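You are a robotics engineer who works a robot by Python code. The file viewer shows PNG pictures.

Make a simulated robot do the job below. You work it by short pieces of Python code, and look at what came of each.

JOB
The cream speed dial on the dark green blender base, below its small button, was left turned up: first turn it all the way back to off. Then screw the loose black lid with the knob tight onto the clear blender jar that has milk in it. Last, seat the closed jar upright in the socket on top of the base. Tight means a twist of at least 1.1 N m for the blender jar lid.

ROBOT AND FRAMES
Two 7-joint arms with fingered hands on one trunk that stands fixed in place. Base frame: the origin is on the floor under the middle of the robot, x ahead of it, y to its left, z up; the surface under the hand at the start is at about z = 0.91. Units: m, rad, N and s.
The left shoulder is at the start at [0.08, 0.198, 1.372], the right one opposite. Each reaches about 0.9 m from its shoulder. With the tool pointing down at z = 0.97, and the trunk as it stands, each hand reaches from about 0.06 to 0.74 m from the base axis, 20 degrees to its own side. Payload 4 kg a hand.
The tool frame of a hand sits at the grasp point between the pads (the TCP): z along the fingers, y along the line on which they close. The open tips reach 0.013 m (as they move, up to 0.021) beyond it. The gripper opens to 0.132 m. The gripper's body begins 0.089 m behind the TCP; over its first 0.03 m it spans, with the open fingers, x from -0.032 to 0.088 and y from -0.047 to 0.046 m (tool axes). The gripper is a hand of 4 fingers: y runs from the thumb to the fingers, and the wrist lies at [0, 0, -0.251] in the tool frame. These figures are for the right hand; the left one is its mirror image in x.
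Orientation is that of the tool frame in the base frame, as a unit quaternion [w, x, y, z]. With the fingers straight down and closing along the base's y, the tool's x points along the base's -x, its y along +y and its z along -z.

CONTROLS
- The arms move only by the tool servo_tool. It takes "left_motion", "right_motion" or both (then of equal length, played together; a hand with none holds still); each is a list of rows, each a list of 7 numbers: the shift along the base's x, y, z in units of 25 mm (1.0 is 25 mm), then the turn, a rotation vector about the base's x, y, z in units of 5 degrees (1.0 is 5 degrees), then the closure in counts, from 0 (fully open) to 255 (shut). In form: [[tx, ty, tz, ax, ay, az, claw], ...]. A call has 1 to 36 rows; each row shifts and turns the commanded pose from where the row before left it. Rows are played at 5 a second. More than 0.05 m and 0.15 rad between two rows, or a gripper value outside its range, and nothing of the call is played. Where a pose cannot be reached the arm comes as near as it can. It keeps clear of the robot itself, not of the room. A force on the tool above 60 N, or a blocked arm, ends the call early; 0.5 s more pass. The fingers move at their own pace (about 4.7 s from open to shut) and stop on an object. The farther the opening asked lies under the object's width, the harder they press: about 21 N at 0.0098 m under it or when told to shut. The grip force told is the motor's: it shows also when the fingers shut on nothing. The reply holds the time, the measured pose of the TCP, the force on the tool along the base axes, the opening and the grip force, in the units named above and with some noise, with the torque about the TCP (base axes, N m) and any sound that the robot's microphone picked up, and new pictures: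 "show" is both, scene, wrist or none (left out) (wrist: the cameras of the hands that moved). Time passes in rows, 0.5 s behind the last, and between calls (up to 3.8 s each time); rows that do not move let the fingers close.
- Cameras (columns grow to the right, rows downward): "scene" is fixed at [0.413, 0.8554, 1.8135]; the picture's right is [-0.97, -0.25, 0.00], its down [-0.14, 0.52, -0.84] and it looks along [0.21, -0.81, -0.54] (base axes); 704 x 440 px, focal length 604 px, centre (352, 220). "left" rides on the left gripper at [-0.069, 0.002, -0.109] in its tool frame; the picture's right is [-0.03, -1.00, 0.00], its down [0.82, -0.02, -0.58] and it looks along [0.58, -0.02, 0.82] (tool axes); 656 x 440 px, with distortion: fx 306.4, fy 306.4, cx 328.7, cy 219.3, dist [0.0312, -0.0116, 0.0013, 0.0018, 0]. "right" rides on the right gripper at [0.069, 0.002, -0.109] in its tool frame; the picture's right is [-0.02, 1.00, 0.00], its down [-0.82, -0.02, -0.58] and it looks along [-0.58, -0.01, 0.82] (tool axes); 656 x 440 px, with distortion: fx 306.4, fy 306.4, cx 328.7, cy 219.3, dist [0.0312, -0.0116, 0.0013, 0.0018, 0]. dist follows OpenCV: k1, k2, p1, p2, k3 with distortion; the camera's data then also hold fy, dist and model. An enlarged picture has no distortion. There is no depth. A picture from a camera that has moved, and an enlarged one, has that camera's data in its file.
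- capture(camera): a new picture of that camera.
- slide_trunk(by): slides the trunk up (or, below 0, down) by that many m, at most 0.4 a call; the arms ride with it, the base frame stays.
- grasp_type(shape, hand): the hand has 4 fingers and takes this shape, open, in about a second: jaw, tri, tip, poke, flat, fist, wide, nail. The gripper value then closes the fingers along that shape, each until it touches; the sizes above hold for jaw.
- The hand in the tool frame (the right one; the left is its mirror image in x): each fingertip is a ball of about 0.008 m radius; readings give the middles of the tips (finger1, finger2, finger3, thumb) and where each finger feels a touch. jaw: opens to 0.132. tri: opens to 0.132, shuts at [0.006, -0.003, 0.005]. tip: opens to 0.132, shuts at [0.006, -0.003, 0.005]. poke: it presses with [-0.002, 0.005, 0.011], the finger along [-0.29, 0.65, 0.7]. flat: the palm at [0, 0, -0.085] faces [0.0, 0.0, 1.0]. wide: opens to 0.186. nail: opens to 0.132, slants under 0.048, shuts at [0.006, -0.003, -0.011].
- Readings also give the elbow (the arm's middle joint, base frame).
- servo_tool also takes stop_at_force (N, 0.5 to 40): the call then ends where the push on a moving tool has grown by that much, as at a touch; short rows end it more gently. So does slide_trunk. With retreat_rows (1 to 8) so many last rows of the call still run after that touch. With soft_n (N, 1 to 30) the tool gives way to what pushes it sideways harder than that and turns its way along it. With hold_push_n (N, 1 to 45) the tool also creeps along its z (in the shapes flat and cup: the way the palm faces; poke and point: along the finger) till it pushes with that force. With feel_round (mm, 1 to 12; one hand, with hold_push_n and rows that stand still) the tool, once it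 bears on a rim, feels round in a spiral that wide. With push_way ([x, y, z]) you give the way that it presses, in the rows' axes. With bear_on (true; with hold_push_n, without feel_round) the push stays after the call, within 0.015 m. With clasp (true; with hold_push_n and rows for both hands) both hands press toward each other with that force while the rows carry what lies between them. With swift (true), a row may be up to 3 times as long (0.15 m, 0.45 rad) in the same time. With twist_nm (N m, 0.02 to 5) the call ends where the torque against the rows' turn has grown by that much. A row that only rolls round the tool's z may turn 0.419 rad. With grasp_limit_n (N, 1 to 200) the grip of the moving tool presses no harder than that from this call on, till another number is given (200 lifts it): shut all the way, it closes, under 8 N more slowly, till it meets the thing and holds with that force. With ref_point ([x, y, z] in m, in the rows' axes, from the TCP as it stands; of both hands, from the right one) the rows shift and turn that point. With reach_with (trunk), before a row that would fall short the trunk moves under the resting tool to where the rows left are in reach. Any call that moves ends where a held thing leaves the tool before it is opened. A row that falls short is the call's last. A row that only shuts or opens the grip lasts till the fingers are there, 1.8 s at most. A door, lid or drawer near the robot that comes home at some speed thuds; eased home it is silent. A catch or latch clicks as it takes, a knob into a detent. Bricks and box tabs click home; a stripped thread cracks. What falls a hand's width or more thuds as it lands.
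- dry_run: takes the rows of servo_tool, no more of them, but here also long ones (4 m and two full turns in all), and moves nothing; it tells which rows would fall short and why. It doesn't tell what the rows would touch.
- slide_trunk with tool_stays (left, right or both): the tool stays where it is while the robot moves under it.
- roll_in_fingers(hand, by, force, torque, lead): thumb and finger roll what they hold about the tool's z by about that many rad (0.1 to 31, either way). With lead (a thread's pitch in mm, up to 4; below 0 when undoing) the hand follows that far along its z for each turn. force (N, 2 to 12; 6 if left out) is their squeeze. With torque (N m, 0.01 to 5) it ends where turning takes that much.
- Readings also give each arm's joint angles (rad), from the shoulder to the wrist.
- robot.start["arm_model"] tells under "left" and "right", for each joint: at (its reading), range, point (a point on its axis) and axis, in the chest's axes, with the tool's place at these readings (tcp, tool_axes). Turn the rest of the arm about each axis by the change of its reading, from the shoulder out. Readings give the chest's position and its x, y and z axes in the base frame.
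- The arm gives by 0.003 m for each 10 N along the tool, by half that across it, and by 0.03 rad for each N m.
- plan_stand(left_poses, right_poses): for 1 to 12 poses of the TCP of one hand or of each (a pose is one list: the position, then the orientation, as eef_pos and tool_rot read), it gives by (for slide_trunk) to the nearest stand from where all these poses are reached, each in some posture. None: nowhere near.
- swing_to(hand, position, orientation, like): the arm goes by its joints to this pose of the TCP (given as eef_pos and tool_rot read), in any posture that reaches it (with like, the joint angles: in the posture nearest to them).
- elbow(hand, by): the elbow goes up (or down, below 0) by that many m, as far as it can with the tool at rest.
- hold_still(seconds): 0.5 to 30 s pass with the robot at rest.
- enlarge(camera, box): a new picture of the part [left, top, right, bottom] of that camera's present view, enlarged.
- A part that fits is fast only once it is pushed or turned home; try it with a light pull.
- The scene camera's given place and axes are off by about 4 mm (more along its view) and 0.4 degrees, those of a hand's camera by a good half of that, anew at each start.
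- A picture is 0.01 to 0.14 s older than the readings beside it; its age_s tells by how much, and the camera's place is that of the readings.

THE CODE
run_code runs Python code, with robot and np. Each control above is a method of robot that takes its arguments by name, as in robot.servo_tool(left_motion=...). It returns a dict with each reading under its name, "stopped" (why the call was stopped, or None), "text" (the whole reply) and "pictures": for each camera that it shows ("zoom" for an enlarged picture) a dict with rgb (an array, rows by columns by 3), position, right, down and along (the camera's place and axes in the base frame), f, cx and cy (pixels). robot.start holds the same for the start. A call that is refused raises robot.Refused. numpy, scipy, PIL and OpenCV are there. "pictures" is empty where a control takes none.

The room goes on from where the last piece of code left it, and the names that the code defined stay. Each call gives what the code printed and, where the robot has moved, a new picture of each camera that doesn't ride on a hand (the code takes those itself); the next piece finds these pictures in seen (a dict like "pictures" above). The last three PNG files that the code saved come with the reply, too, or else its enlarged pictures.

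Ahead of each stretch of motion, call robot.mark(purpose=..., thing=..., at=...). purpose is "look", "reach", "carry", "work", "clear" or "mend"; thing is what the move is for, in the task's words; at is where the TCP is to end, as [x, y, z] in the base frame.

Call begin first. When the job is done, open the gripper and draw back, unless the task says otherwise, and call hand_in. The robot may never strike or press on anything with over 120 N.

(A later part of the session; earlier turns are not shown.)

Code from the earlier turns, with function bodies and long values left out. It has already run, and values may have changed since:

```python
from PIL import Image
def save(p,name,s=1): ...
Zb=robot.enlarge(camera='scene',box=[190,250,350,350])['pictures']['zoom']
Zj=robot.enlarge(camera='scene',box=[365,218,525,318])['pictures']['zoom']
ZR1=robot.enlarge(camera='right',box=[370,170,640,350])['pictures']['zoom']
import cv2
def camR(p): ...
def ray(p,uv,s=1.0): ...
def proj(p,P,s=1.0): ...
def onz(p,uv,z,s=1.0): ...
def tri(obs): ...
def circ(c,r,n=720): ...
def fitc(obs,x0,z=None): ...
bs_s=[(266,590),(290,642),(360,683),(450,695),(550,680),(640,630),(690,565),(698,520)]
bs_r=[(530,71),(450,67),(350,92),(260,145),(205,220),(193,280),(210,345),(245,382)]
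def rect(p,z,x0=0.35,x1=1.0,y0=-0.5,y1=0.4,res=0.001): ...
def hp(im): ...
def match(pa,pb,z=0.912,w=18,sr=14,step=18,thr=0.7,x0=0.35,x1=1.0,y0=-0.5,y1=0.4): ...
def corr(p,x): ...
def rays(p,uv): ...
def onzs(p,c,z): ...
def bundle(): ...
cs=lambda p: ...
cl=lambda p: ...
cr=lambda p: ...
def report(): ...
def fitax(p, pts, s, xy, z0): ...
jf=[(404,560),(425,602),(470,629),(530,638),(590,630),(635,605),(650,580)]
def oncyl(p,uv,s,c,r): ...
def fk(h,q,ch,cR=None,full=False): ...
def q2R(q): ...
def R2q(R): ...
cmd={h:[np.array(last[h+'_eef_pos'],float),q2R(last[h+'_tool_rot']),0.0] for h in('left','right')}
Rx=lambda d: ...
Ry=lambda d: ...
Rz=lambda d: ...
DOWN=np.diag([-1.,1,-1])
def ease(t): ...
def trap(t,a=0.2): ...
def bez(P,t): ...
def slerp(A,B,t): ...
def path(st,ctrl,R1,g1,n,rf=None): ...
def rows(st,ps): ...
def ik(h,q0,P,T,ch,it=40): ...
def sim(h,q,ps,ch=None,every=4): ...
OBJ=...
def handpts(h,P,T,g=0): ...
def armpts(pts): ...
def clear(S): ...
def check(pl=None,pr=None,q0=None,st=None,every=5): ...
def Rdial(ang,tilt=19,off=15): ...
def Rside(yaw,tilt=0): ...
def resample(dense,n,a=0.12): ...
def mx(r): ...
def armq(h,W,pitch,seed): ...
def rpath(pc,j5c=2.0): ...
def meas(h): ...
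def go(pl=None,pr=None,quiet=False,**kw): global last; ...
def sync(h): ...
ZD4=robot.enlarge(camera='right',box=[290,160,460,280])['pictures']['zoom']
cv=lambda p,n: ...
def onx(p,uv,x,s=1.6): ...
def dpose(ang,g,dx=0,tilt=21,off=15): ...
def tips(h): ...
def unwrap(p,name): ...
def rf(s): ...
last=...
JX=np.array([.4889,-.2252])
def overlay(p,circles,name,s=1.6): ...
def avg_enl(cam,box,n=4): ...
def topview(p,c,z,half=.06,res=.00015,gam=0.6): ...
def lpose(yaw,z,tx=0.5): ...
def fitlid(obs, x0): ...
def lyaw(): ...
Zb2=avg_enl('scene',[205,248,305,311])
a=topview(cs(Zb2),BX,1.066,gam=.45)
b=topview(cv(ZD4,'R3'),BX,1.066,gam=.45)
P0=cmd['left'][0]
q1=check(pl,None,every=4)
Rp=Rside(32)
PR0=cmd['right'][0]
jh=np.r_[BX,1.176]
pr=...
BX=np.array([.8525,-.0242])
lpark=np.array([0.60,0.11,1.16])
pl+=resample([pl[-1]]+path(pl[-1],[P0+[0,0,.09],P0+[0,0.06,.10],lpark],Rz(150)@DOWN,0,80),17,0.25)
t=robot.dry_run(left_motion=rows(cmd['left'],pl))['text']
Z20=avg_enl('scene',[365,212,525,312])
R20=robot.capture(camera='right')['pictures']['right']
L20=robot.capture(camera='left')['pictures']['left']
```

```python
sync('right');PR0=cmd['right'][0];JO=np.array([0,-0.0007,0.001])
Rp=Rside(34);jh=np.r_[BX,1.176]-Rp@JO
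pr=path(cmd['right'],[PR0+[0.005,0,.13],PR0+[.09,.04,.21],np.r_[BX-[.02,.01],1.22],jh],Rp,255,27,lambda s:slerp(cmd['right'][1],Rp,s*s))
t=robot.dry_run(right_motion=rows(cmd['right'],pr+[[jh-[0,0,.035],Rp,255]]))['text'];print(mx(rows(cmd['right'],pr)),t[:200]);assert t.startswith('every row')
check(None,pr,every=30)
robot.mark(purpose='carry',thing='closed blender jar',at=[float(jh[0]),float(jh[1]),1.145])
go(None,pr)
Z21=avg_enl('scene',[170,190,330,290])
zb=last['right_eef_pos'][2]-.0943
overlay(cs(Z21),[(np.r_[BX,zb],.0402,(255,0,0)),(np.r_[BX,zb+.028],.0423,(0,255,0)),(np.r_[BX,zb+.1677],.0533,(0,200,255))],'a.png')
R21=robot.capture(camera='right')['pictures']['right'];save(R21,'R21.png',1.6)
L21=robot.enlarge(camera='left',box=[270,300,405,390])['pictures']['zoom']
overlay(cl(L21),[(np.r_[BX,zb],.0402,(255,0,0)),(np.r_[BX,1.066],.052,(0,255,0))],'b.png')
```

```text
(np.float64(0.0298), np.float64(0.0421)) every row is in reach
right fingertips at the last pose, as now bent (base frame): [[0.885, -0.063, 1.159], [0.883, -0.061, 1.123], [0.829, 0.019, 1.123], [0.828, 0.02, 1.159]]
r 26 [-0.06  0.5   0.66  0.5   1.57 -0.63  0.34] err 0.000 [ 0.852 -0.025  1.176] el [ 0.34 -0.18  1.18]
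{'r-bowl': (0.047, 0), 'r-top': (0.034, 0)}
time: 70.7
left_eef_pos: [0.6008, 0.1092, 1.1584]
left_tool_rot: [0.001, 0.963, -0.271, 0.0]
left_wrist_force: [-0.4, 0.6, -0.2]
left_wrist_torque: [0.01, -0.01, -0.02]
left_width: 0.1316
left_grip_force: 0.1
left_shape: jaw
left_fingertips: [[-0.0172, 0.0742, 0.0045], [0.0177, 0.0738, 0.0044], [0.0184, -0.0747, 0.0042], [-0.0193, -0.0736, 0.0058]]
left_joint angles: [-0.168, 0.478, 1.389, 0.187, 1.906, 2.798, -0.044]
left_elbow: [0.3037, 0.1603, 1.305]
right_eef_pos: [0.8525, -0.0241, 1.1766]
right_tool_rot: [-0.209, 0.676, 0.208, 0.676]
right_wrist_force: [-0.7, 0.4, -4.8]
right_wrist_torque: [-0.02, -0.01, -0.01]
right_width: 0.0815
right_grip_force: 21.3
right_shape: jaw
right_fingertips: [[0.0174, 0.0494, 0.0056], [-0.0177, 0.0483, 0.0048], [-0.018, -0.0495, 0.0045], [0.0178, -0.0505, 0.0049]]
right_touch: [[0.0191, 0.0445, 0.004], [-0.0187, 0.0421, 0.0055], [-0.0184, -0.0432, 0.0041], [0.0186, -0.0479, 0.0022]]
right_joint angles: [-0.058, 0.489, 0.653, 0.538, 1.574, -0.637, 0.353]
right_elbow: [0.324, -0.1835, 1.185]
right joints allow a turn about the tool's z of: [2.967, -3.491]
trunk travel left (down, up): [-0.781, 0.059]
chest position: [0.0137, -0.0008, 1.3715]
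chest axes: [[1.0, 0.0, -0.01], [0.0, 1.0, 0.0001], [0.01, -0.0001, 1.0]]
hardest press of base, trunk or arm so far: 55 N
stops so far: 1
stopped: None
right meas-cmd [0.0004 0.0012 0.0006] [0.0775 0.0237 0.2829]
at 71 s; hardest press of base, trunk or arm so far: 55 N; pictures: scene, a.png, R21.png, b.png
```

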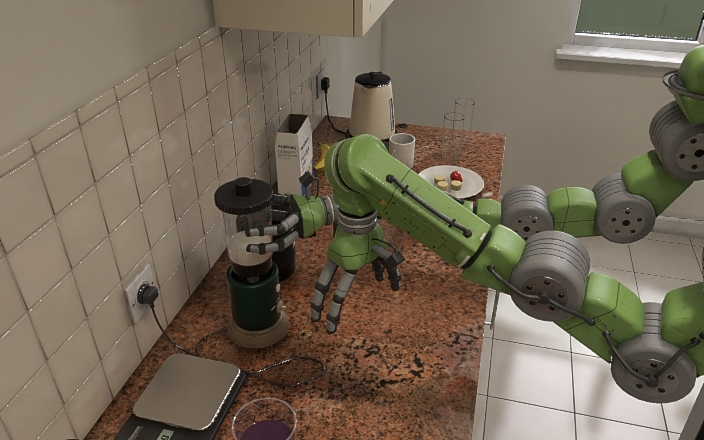

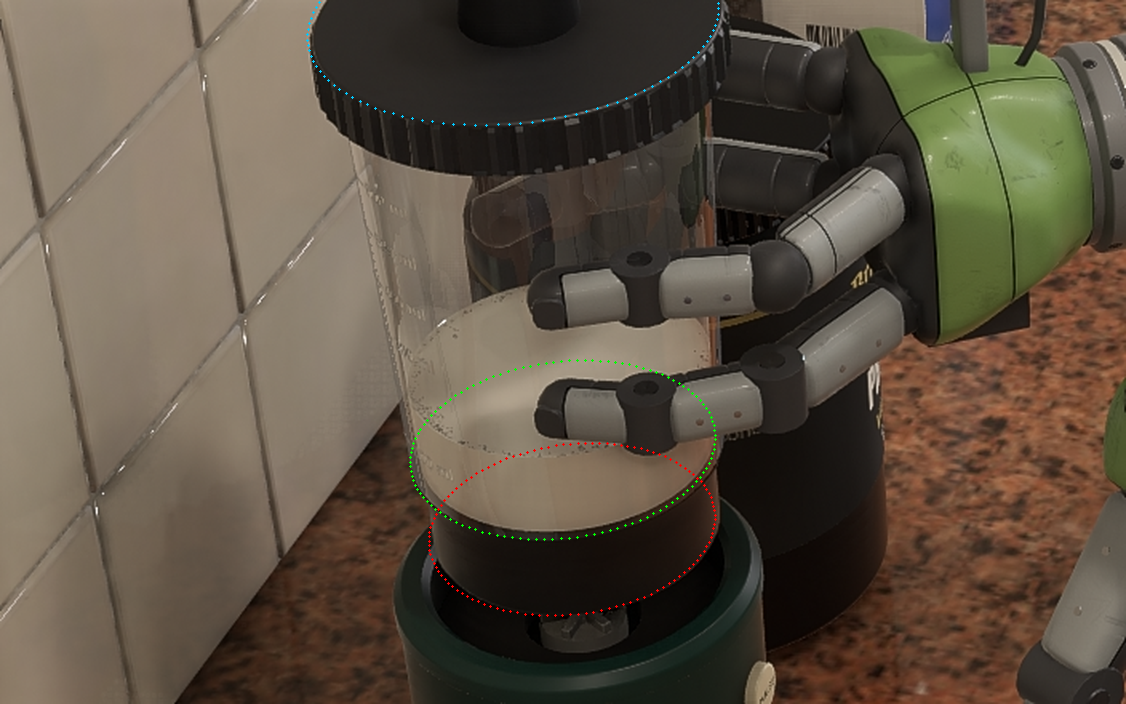

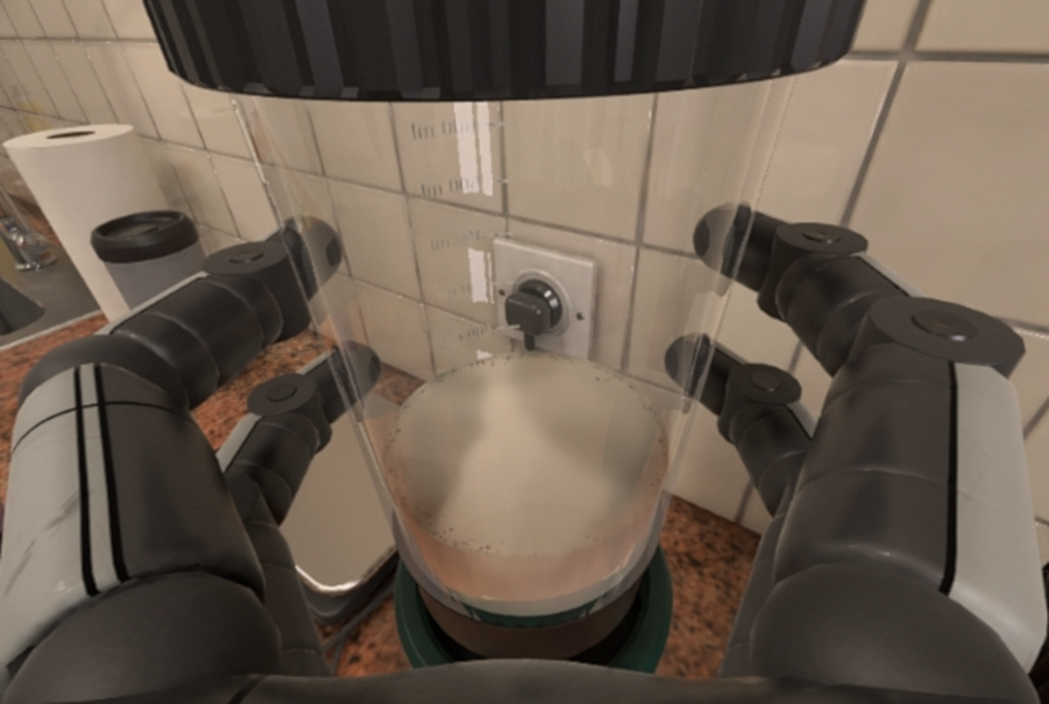

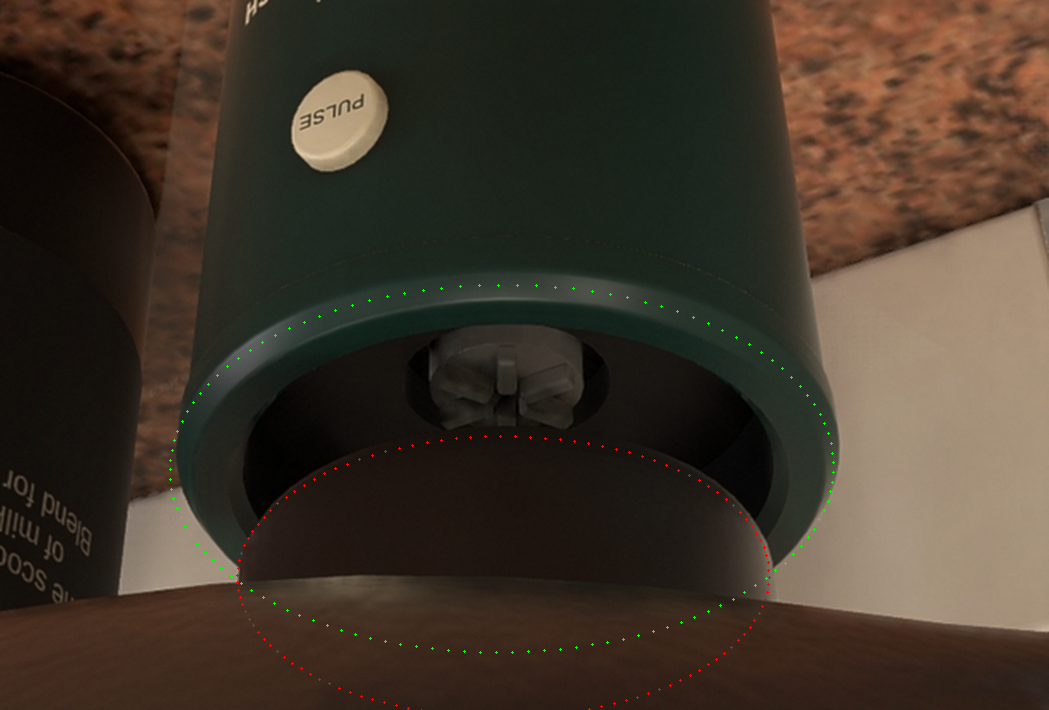

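```python
c1=jh[:2]+[0.0008,-0.0006]
pr=[[np.r_[c1,z],Rp,255] for z in(1.173,1.169,1.165,1.162,1.159,1.156,1.153,1.150,1.148,1.146,1.1445,1.143,1.1415,1.140,1.1385,1.137)]
go(None,pr,stop_at_force=7)
Z22=avg_enl('scene',[165,185,345,297])
overlay(cs(Z22),[(np.r_[BX,1.05+.028],.0423,(0,255,0)),(np.r_[BX,1.05+.1677],.0533,(0,200,255))],'a.png')
L22=robot.enlarge(camera='left',box=[270,300,405,390])['pictures']['zoom'];save(L22,'b.png',1.6)
R22=robot.capture(camera='right')['pictures']['right'];save(R22,'R22.png',1.6)
```

```text
time: 74.4
left_eef_pos: [0.6008, 0.1096, 1.1584]
left_tool_rot: [0.001, 0.963, -0.271, 0.0]
left_wrist_force: [0.5, -0.1, 0.1]
left_wrist_torque: [-0.01, 0.0, -0.01]
left_width: 0.1316
left_grip_force: 0.1
left_shape: jaw
left_fingertips: [[-0.0172, 0.0742, 0.0045], [0.0177, 0.0738, 0.0044], [0.0184, -0.0747, 0.0042], [-0.0193, -0.0736, 0.0058]]
left_joint angles: [-0.168, 0.478, 1.388, 0.187, 1.906, 2.798, -0.044]
left_elbow: [0.3037, 0.1603, 1.305]
right_eef_pos: [0.8537, -0.0261, 1.1442]
right_tool_rot: [-0.208, 0.675, 0.208, 0.677]
right_wrist_force: [0.1, 1.0, -0.9]
right_wrist_torque: [-0.08, -0.12, 0.01]
right_width: 0.0815
right_grip_force: 21.2
right_shape: jaw
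right_fingertips: [[0.0174, 0.0494, 0.0056], [-0.0177, 0.0483, 0.0048], [-0.018, -0.0495, 0.0045], [0.019, -0.051, 0.0047]]
right_touch: [[0.0197, 0.0452, 0.0046], [-0.018, 0.0429, 0.0048], [-0.018, -0.0448, 0.0039], [0.0188, -0.0479, 0.0021]]
right_joint angles: [-0.054, 0.532, 0.511, 0.569, 1.682, -0.634, 0.222]
right_elbow: [0.327, -0.1828, 1.1729]
right joints allow a turn about the tool's z of: [3.142, -3.316]
trunk travel left (down, up): [-0.781, 0.059]
chest position: [0.0133, -0.0004, 1.3715]
chest axes: [[1.0, 0.0001, -0.0097], [-0.0001, 1.0, -0.0002], [0.0097, 0.0002, 1.0]]
hardest press of base, trunk or arm so far: 55 N
stops so far: 1
stopped in row 16 (right hand): the force on the tool changed by as much as was asked; the commanded pose now lies on the row's line, as far along as the tool got
stopped: stopped in row 16 (right hand): the force on the tool changed by as much as was asked; the commanded pose now lies on the row's line, as far along as the tool got
right meas-cmd [ 0.0008 -0.0002  0.0072] [ 0.0474 -0.1549  0.2055]
at 74 s; hardest press of base, trunk or arm so far: 55 N; pictures: scene, a.png, b.png, R22.png
```

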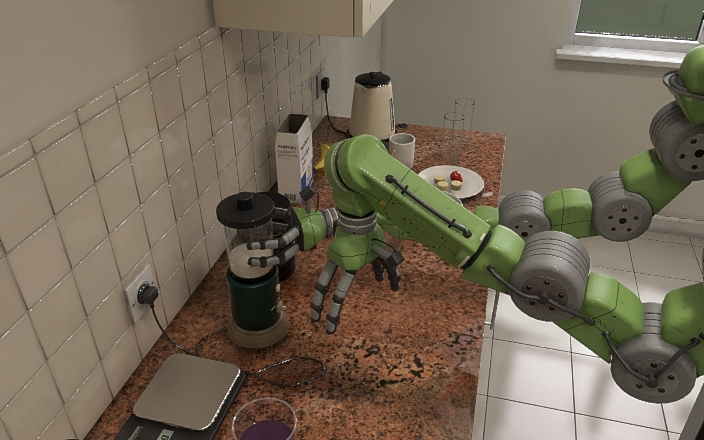

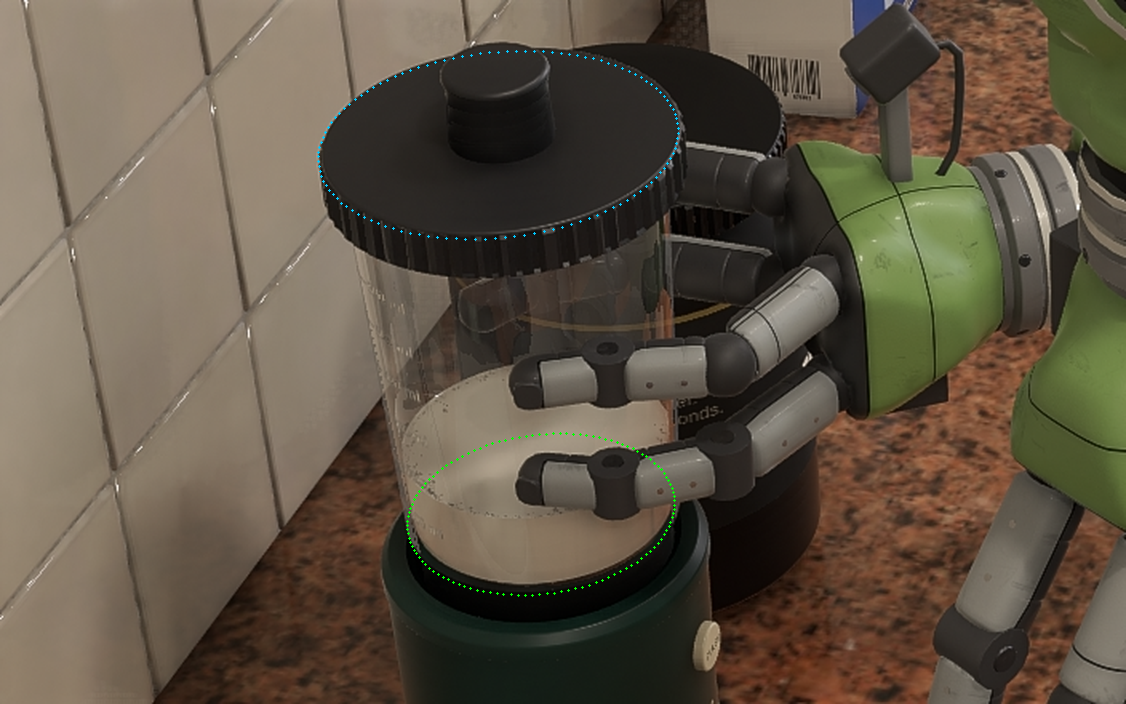

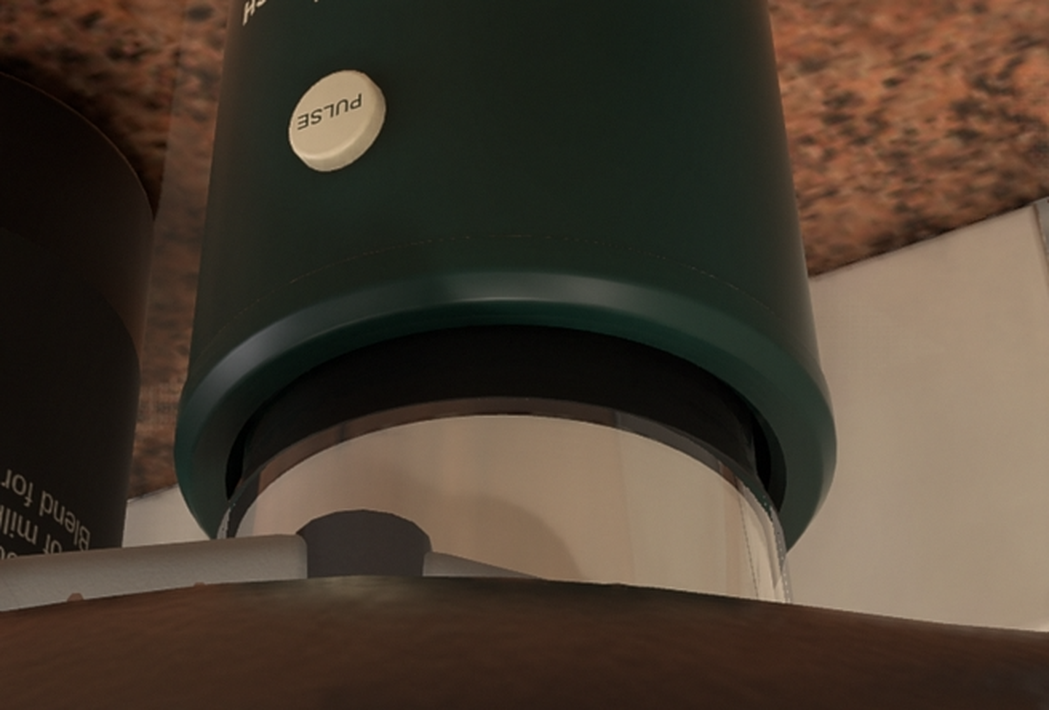

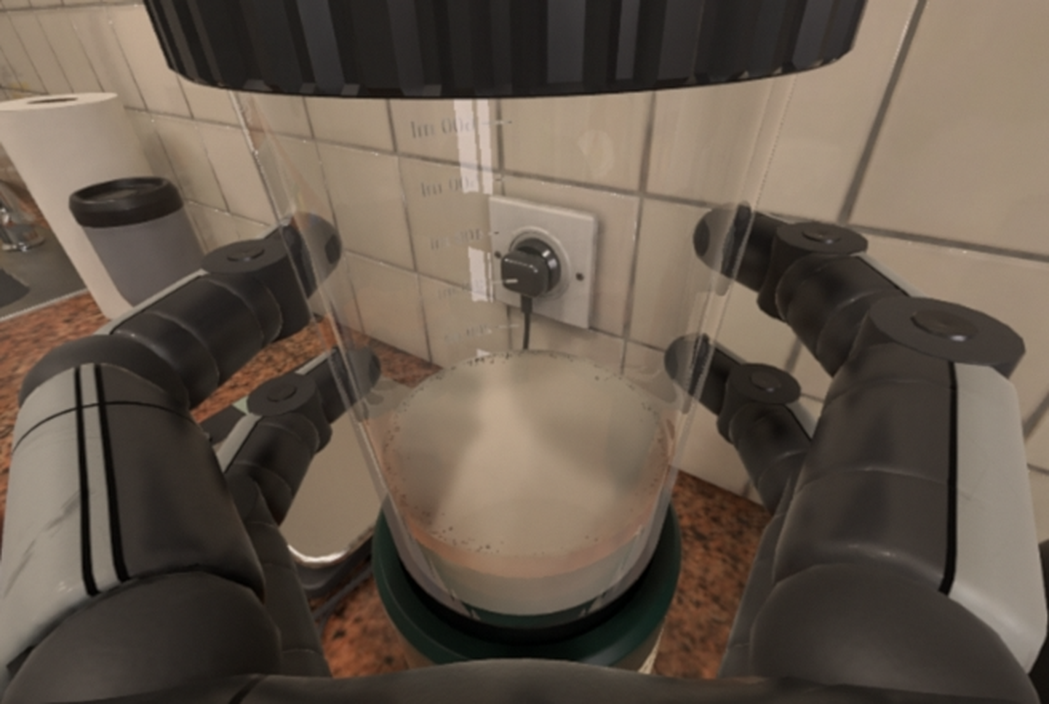

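```python
sync('right');PR0,TR0,_=cmd['right'];back=PR0-0.14*TR0[:,2]+[0,0,.02]
pr=[[PR0,TR0,25]]
pr+=path(pr[-1],[back],TR0,0,10)
for p in pr[1:]:p[2]=0
check(None,pr,every=30);sim('right',last['right_joint angles'],pr,every=30)
t=robot.dry_run(right_motion=rows(cmd['right'],pr))['text'];assert t.startswith('every row'),t
robot.mark(purpose='clear',thing='closed blender jar',at=[float(v) for v in back])
go(None,pr)
Z23=avg_enl('scene',[125,185,395,354])
overlay(cs(Z23),[(np.r_[BX,1.05+.028],.0423,(0,255,0)),(np.r_[BX,1.05+.1677],.0533,(0,200,255))],'a.png')
L23=robot.enlarge(camera='left',box=[275,255,365,315])['pictures']['zoom'];save(L23,'b.png',1.6)
R23=robot.capture(camera='right')['pictures']['right'];save(R23,'R23.png',1.6)
```

```text
r 10 [ 0.11 -0.11  1.03  0.9   1.52 -0.86  0.59] err 0.000 [ 0.738 -0.105  1.164] el [ 0.23 -0.21  1.12]
{'r-base': (0.052, 0), 'r-whey': (0.062, 4)}
10 [ 0.11 -0.11  1.03  0.9   1.52 -0.86  0.59] err 0.0000 tcp [ 0.738 -0.105  1.164] j3 [ 0.07 -0.2   1.2 ] el [ 0.23 -0.21  1.12] wr [ 0.53 -0.25  1.16]
time: 79.4
left_eef_pos: [0.6003, 0.1092, 1.1586]
left_tool_rot: [0.001, 0.963, -0.271, 0.001]
left_wrist_force: [-0.5, -0.3, 0.9]
left_wrist_torque: [0.01, 0.03, -0.03]
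left_width: 0.1316
left_grip_force: 0.0
left_shape: jaw
left_fingertips: [[-0.0172, 0.0742, 0.0045], [0.0177, 0.0738, 0.0044], [0.0184, -0.0747, 0.0042], [-0.0193, -0.0736, 0.0058]]
left_joint angles: [-0.168, 0.482, 1.382, 0.188, 1.908, 2.796, -0.042]
left_elbow: [0.3068, 0.156, 1.3038]
right_eef_pos: [0.7369, -0.1036, 1.1628]
right_tool_rot: [-0.209, 0.676, 0.208, 0.676]
right_wrist_force: [-0.9, -0.8, 0.0]
right_wrist_torque: [-0.01, 0.0, 0.02]
right_width: 0.131
right_grip_force: 0.0
right_shape: jaw
right_fingertips: [[0.0181, 0.0737, 0.0041], [-0.0181, 0.0734, 0.0056], [-0.0181, -0.0742, 0.0044], [0.0191, -0.0743, 0.0049]]
right_joint angles: [0.11, -0.094, 0.988, 0.925, 1.527, -0.862, 0.586]
right_elbow: [0.2189, -0.2148, 1.1243]
right joints allow a turn about the tool's z of: [2.793, -3.84]
trunk travel left (down, up): [-0.781, 0.059]
chest position: [0.0116, 0.0003, 1.3715]
chest axes: [[1.0, 0.0, -0.0089], [0.0, 1.0, 0.0002], [0.0089, -0.0002, 1.0]]
hardest press of base, trunk or arm so far: 55 N
stops so far: 1
stopped: None
right meas-cmd [-0.001   0.0012 -0.001 ] [0.0297 0.1786 0.0775]
at 79 s; hardest press of base, trunk or arm so far: 55 N; pictures: scene, a.png, b.png, R23.png
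```

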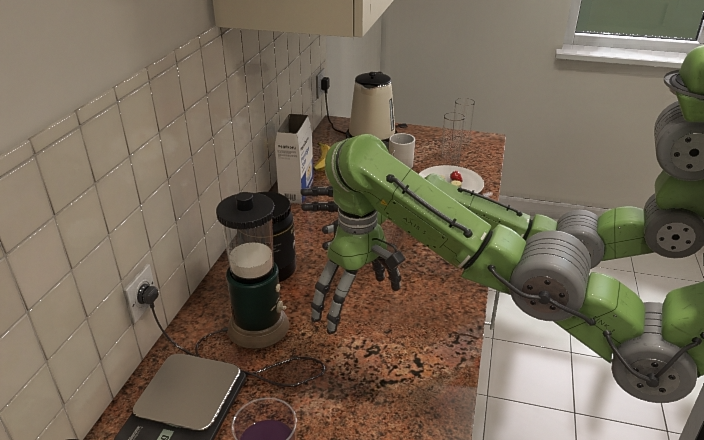

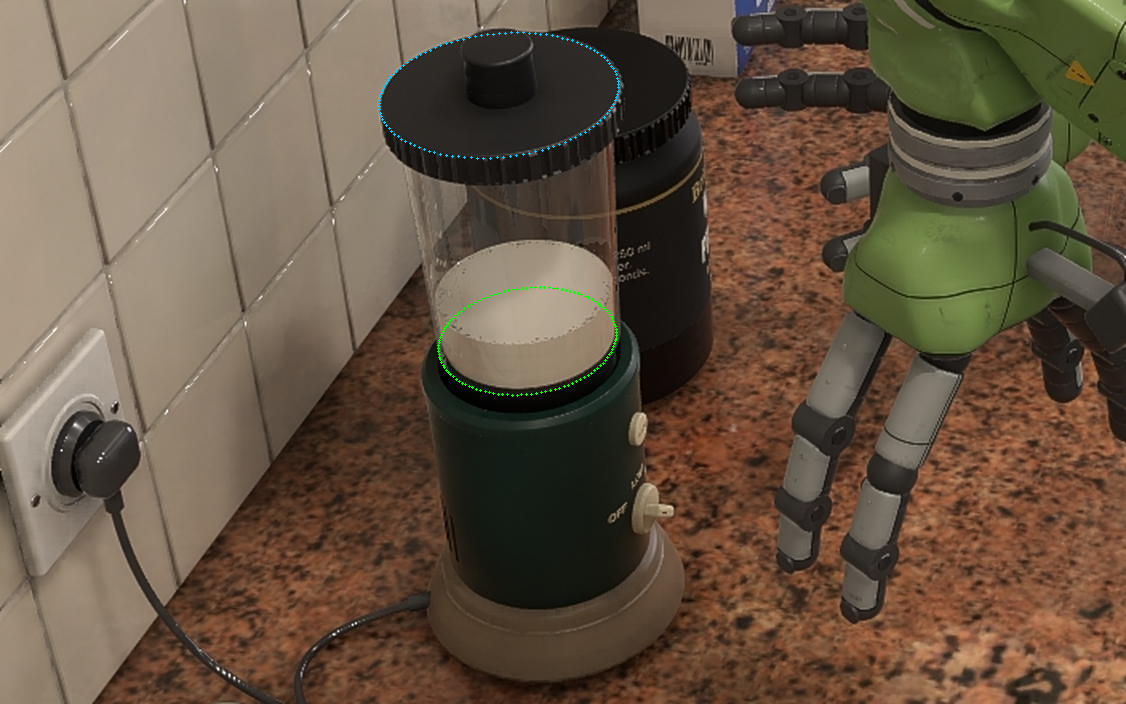

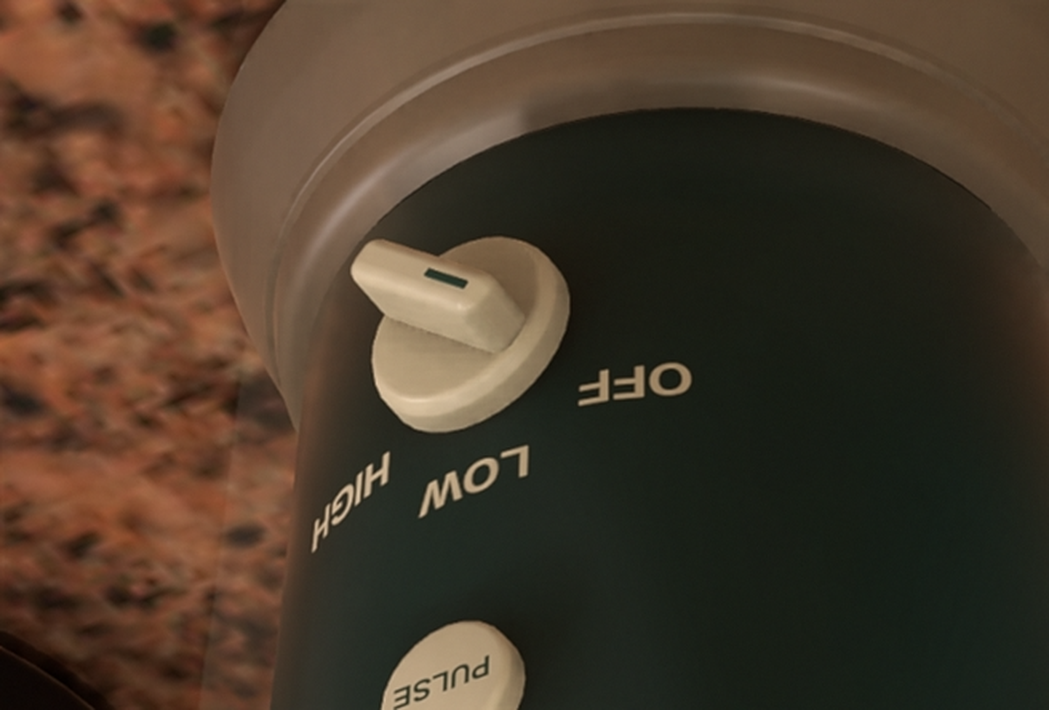

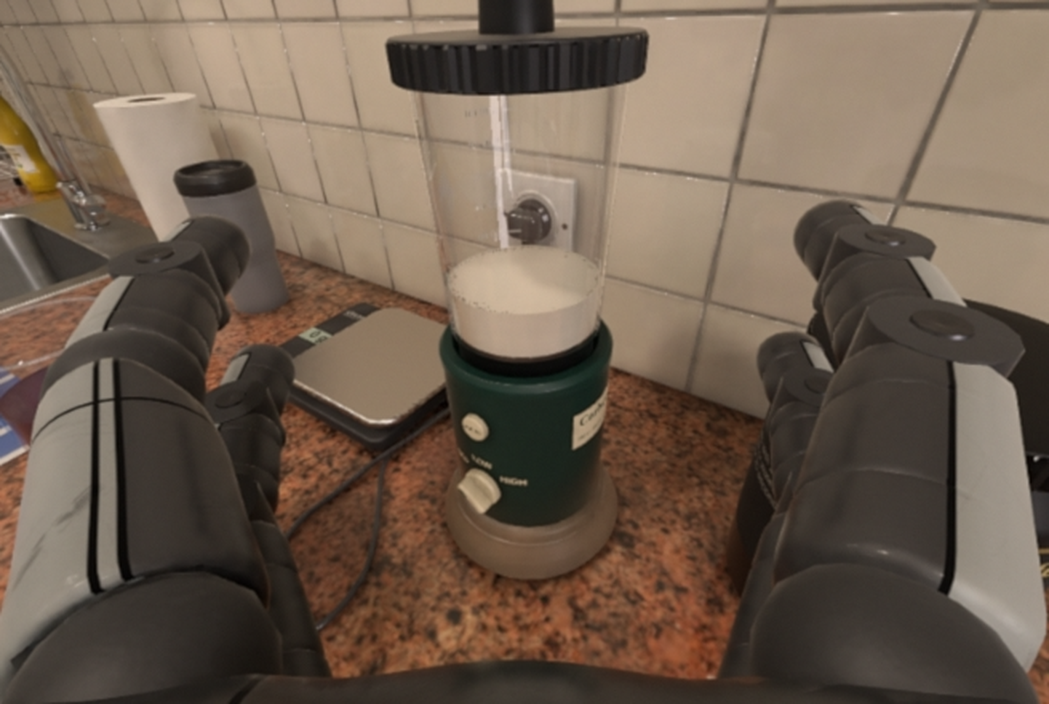

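Request:
hand_in()

```text
Handed in.
```

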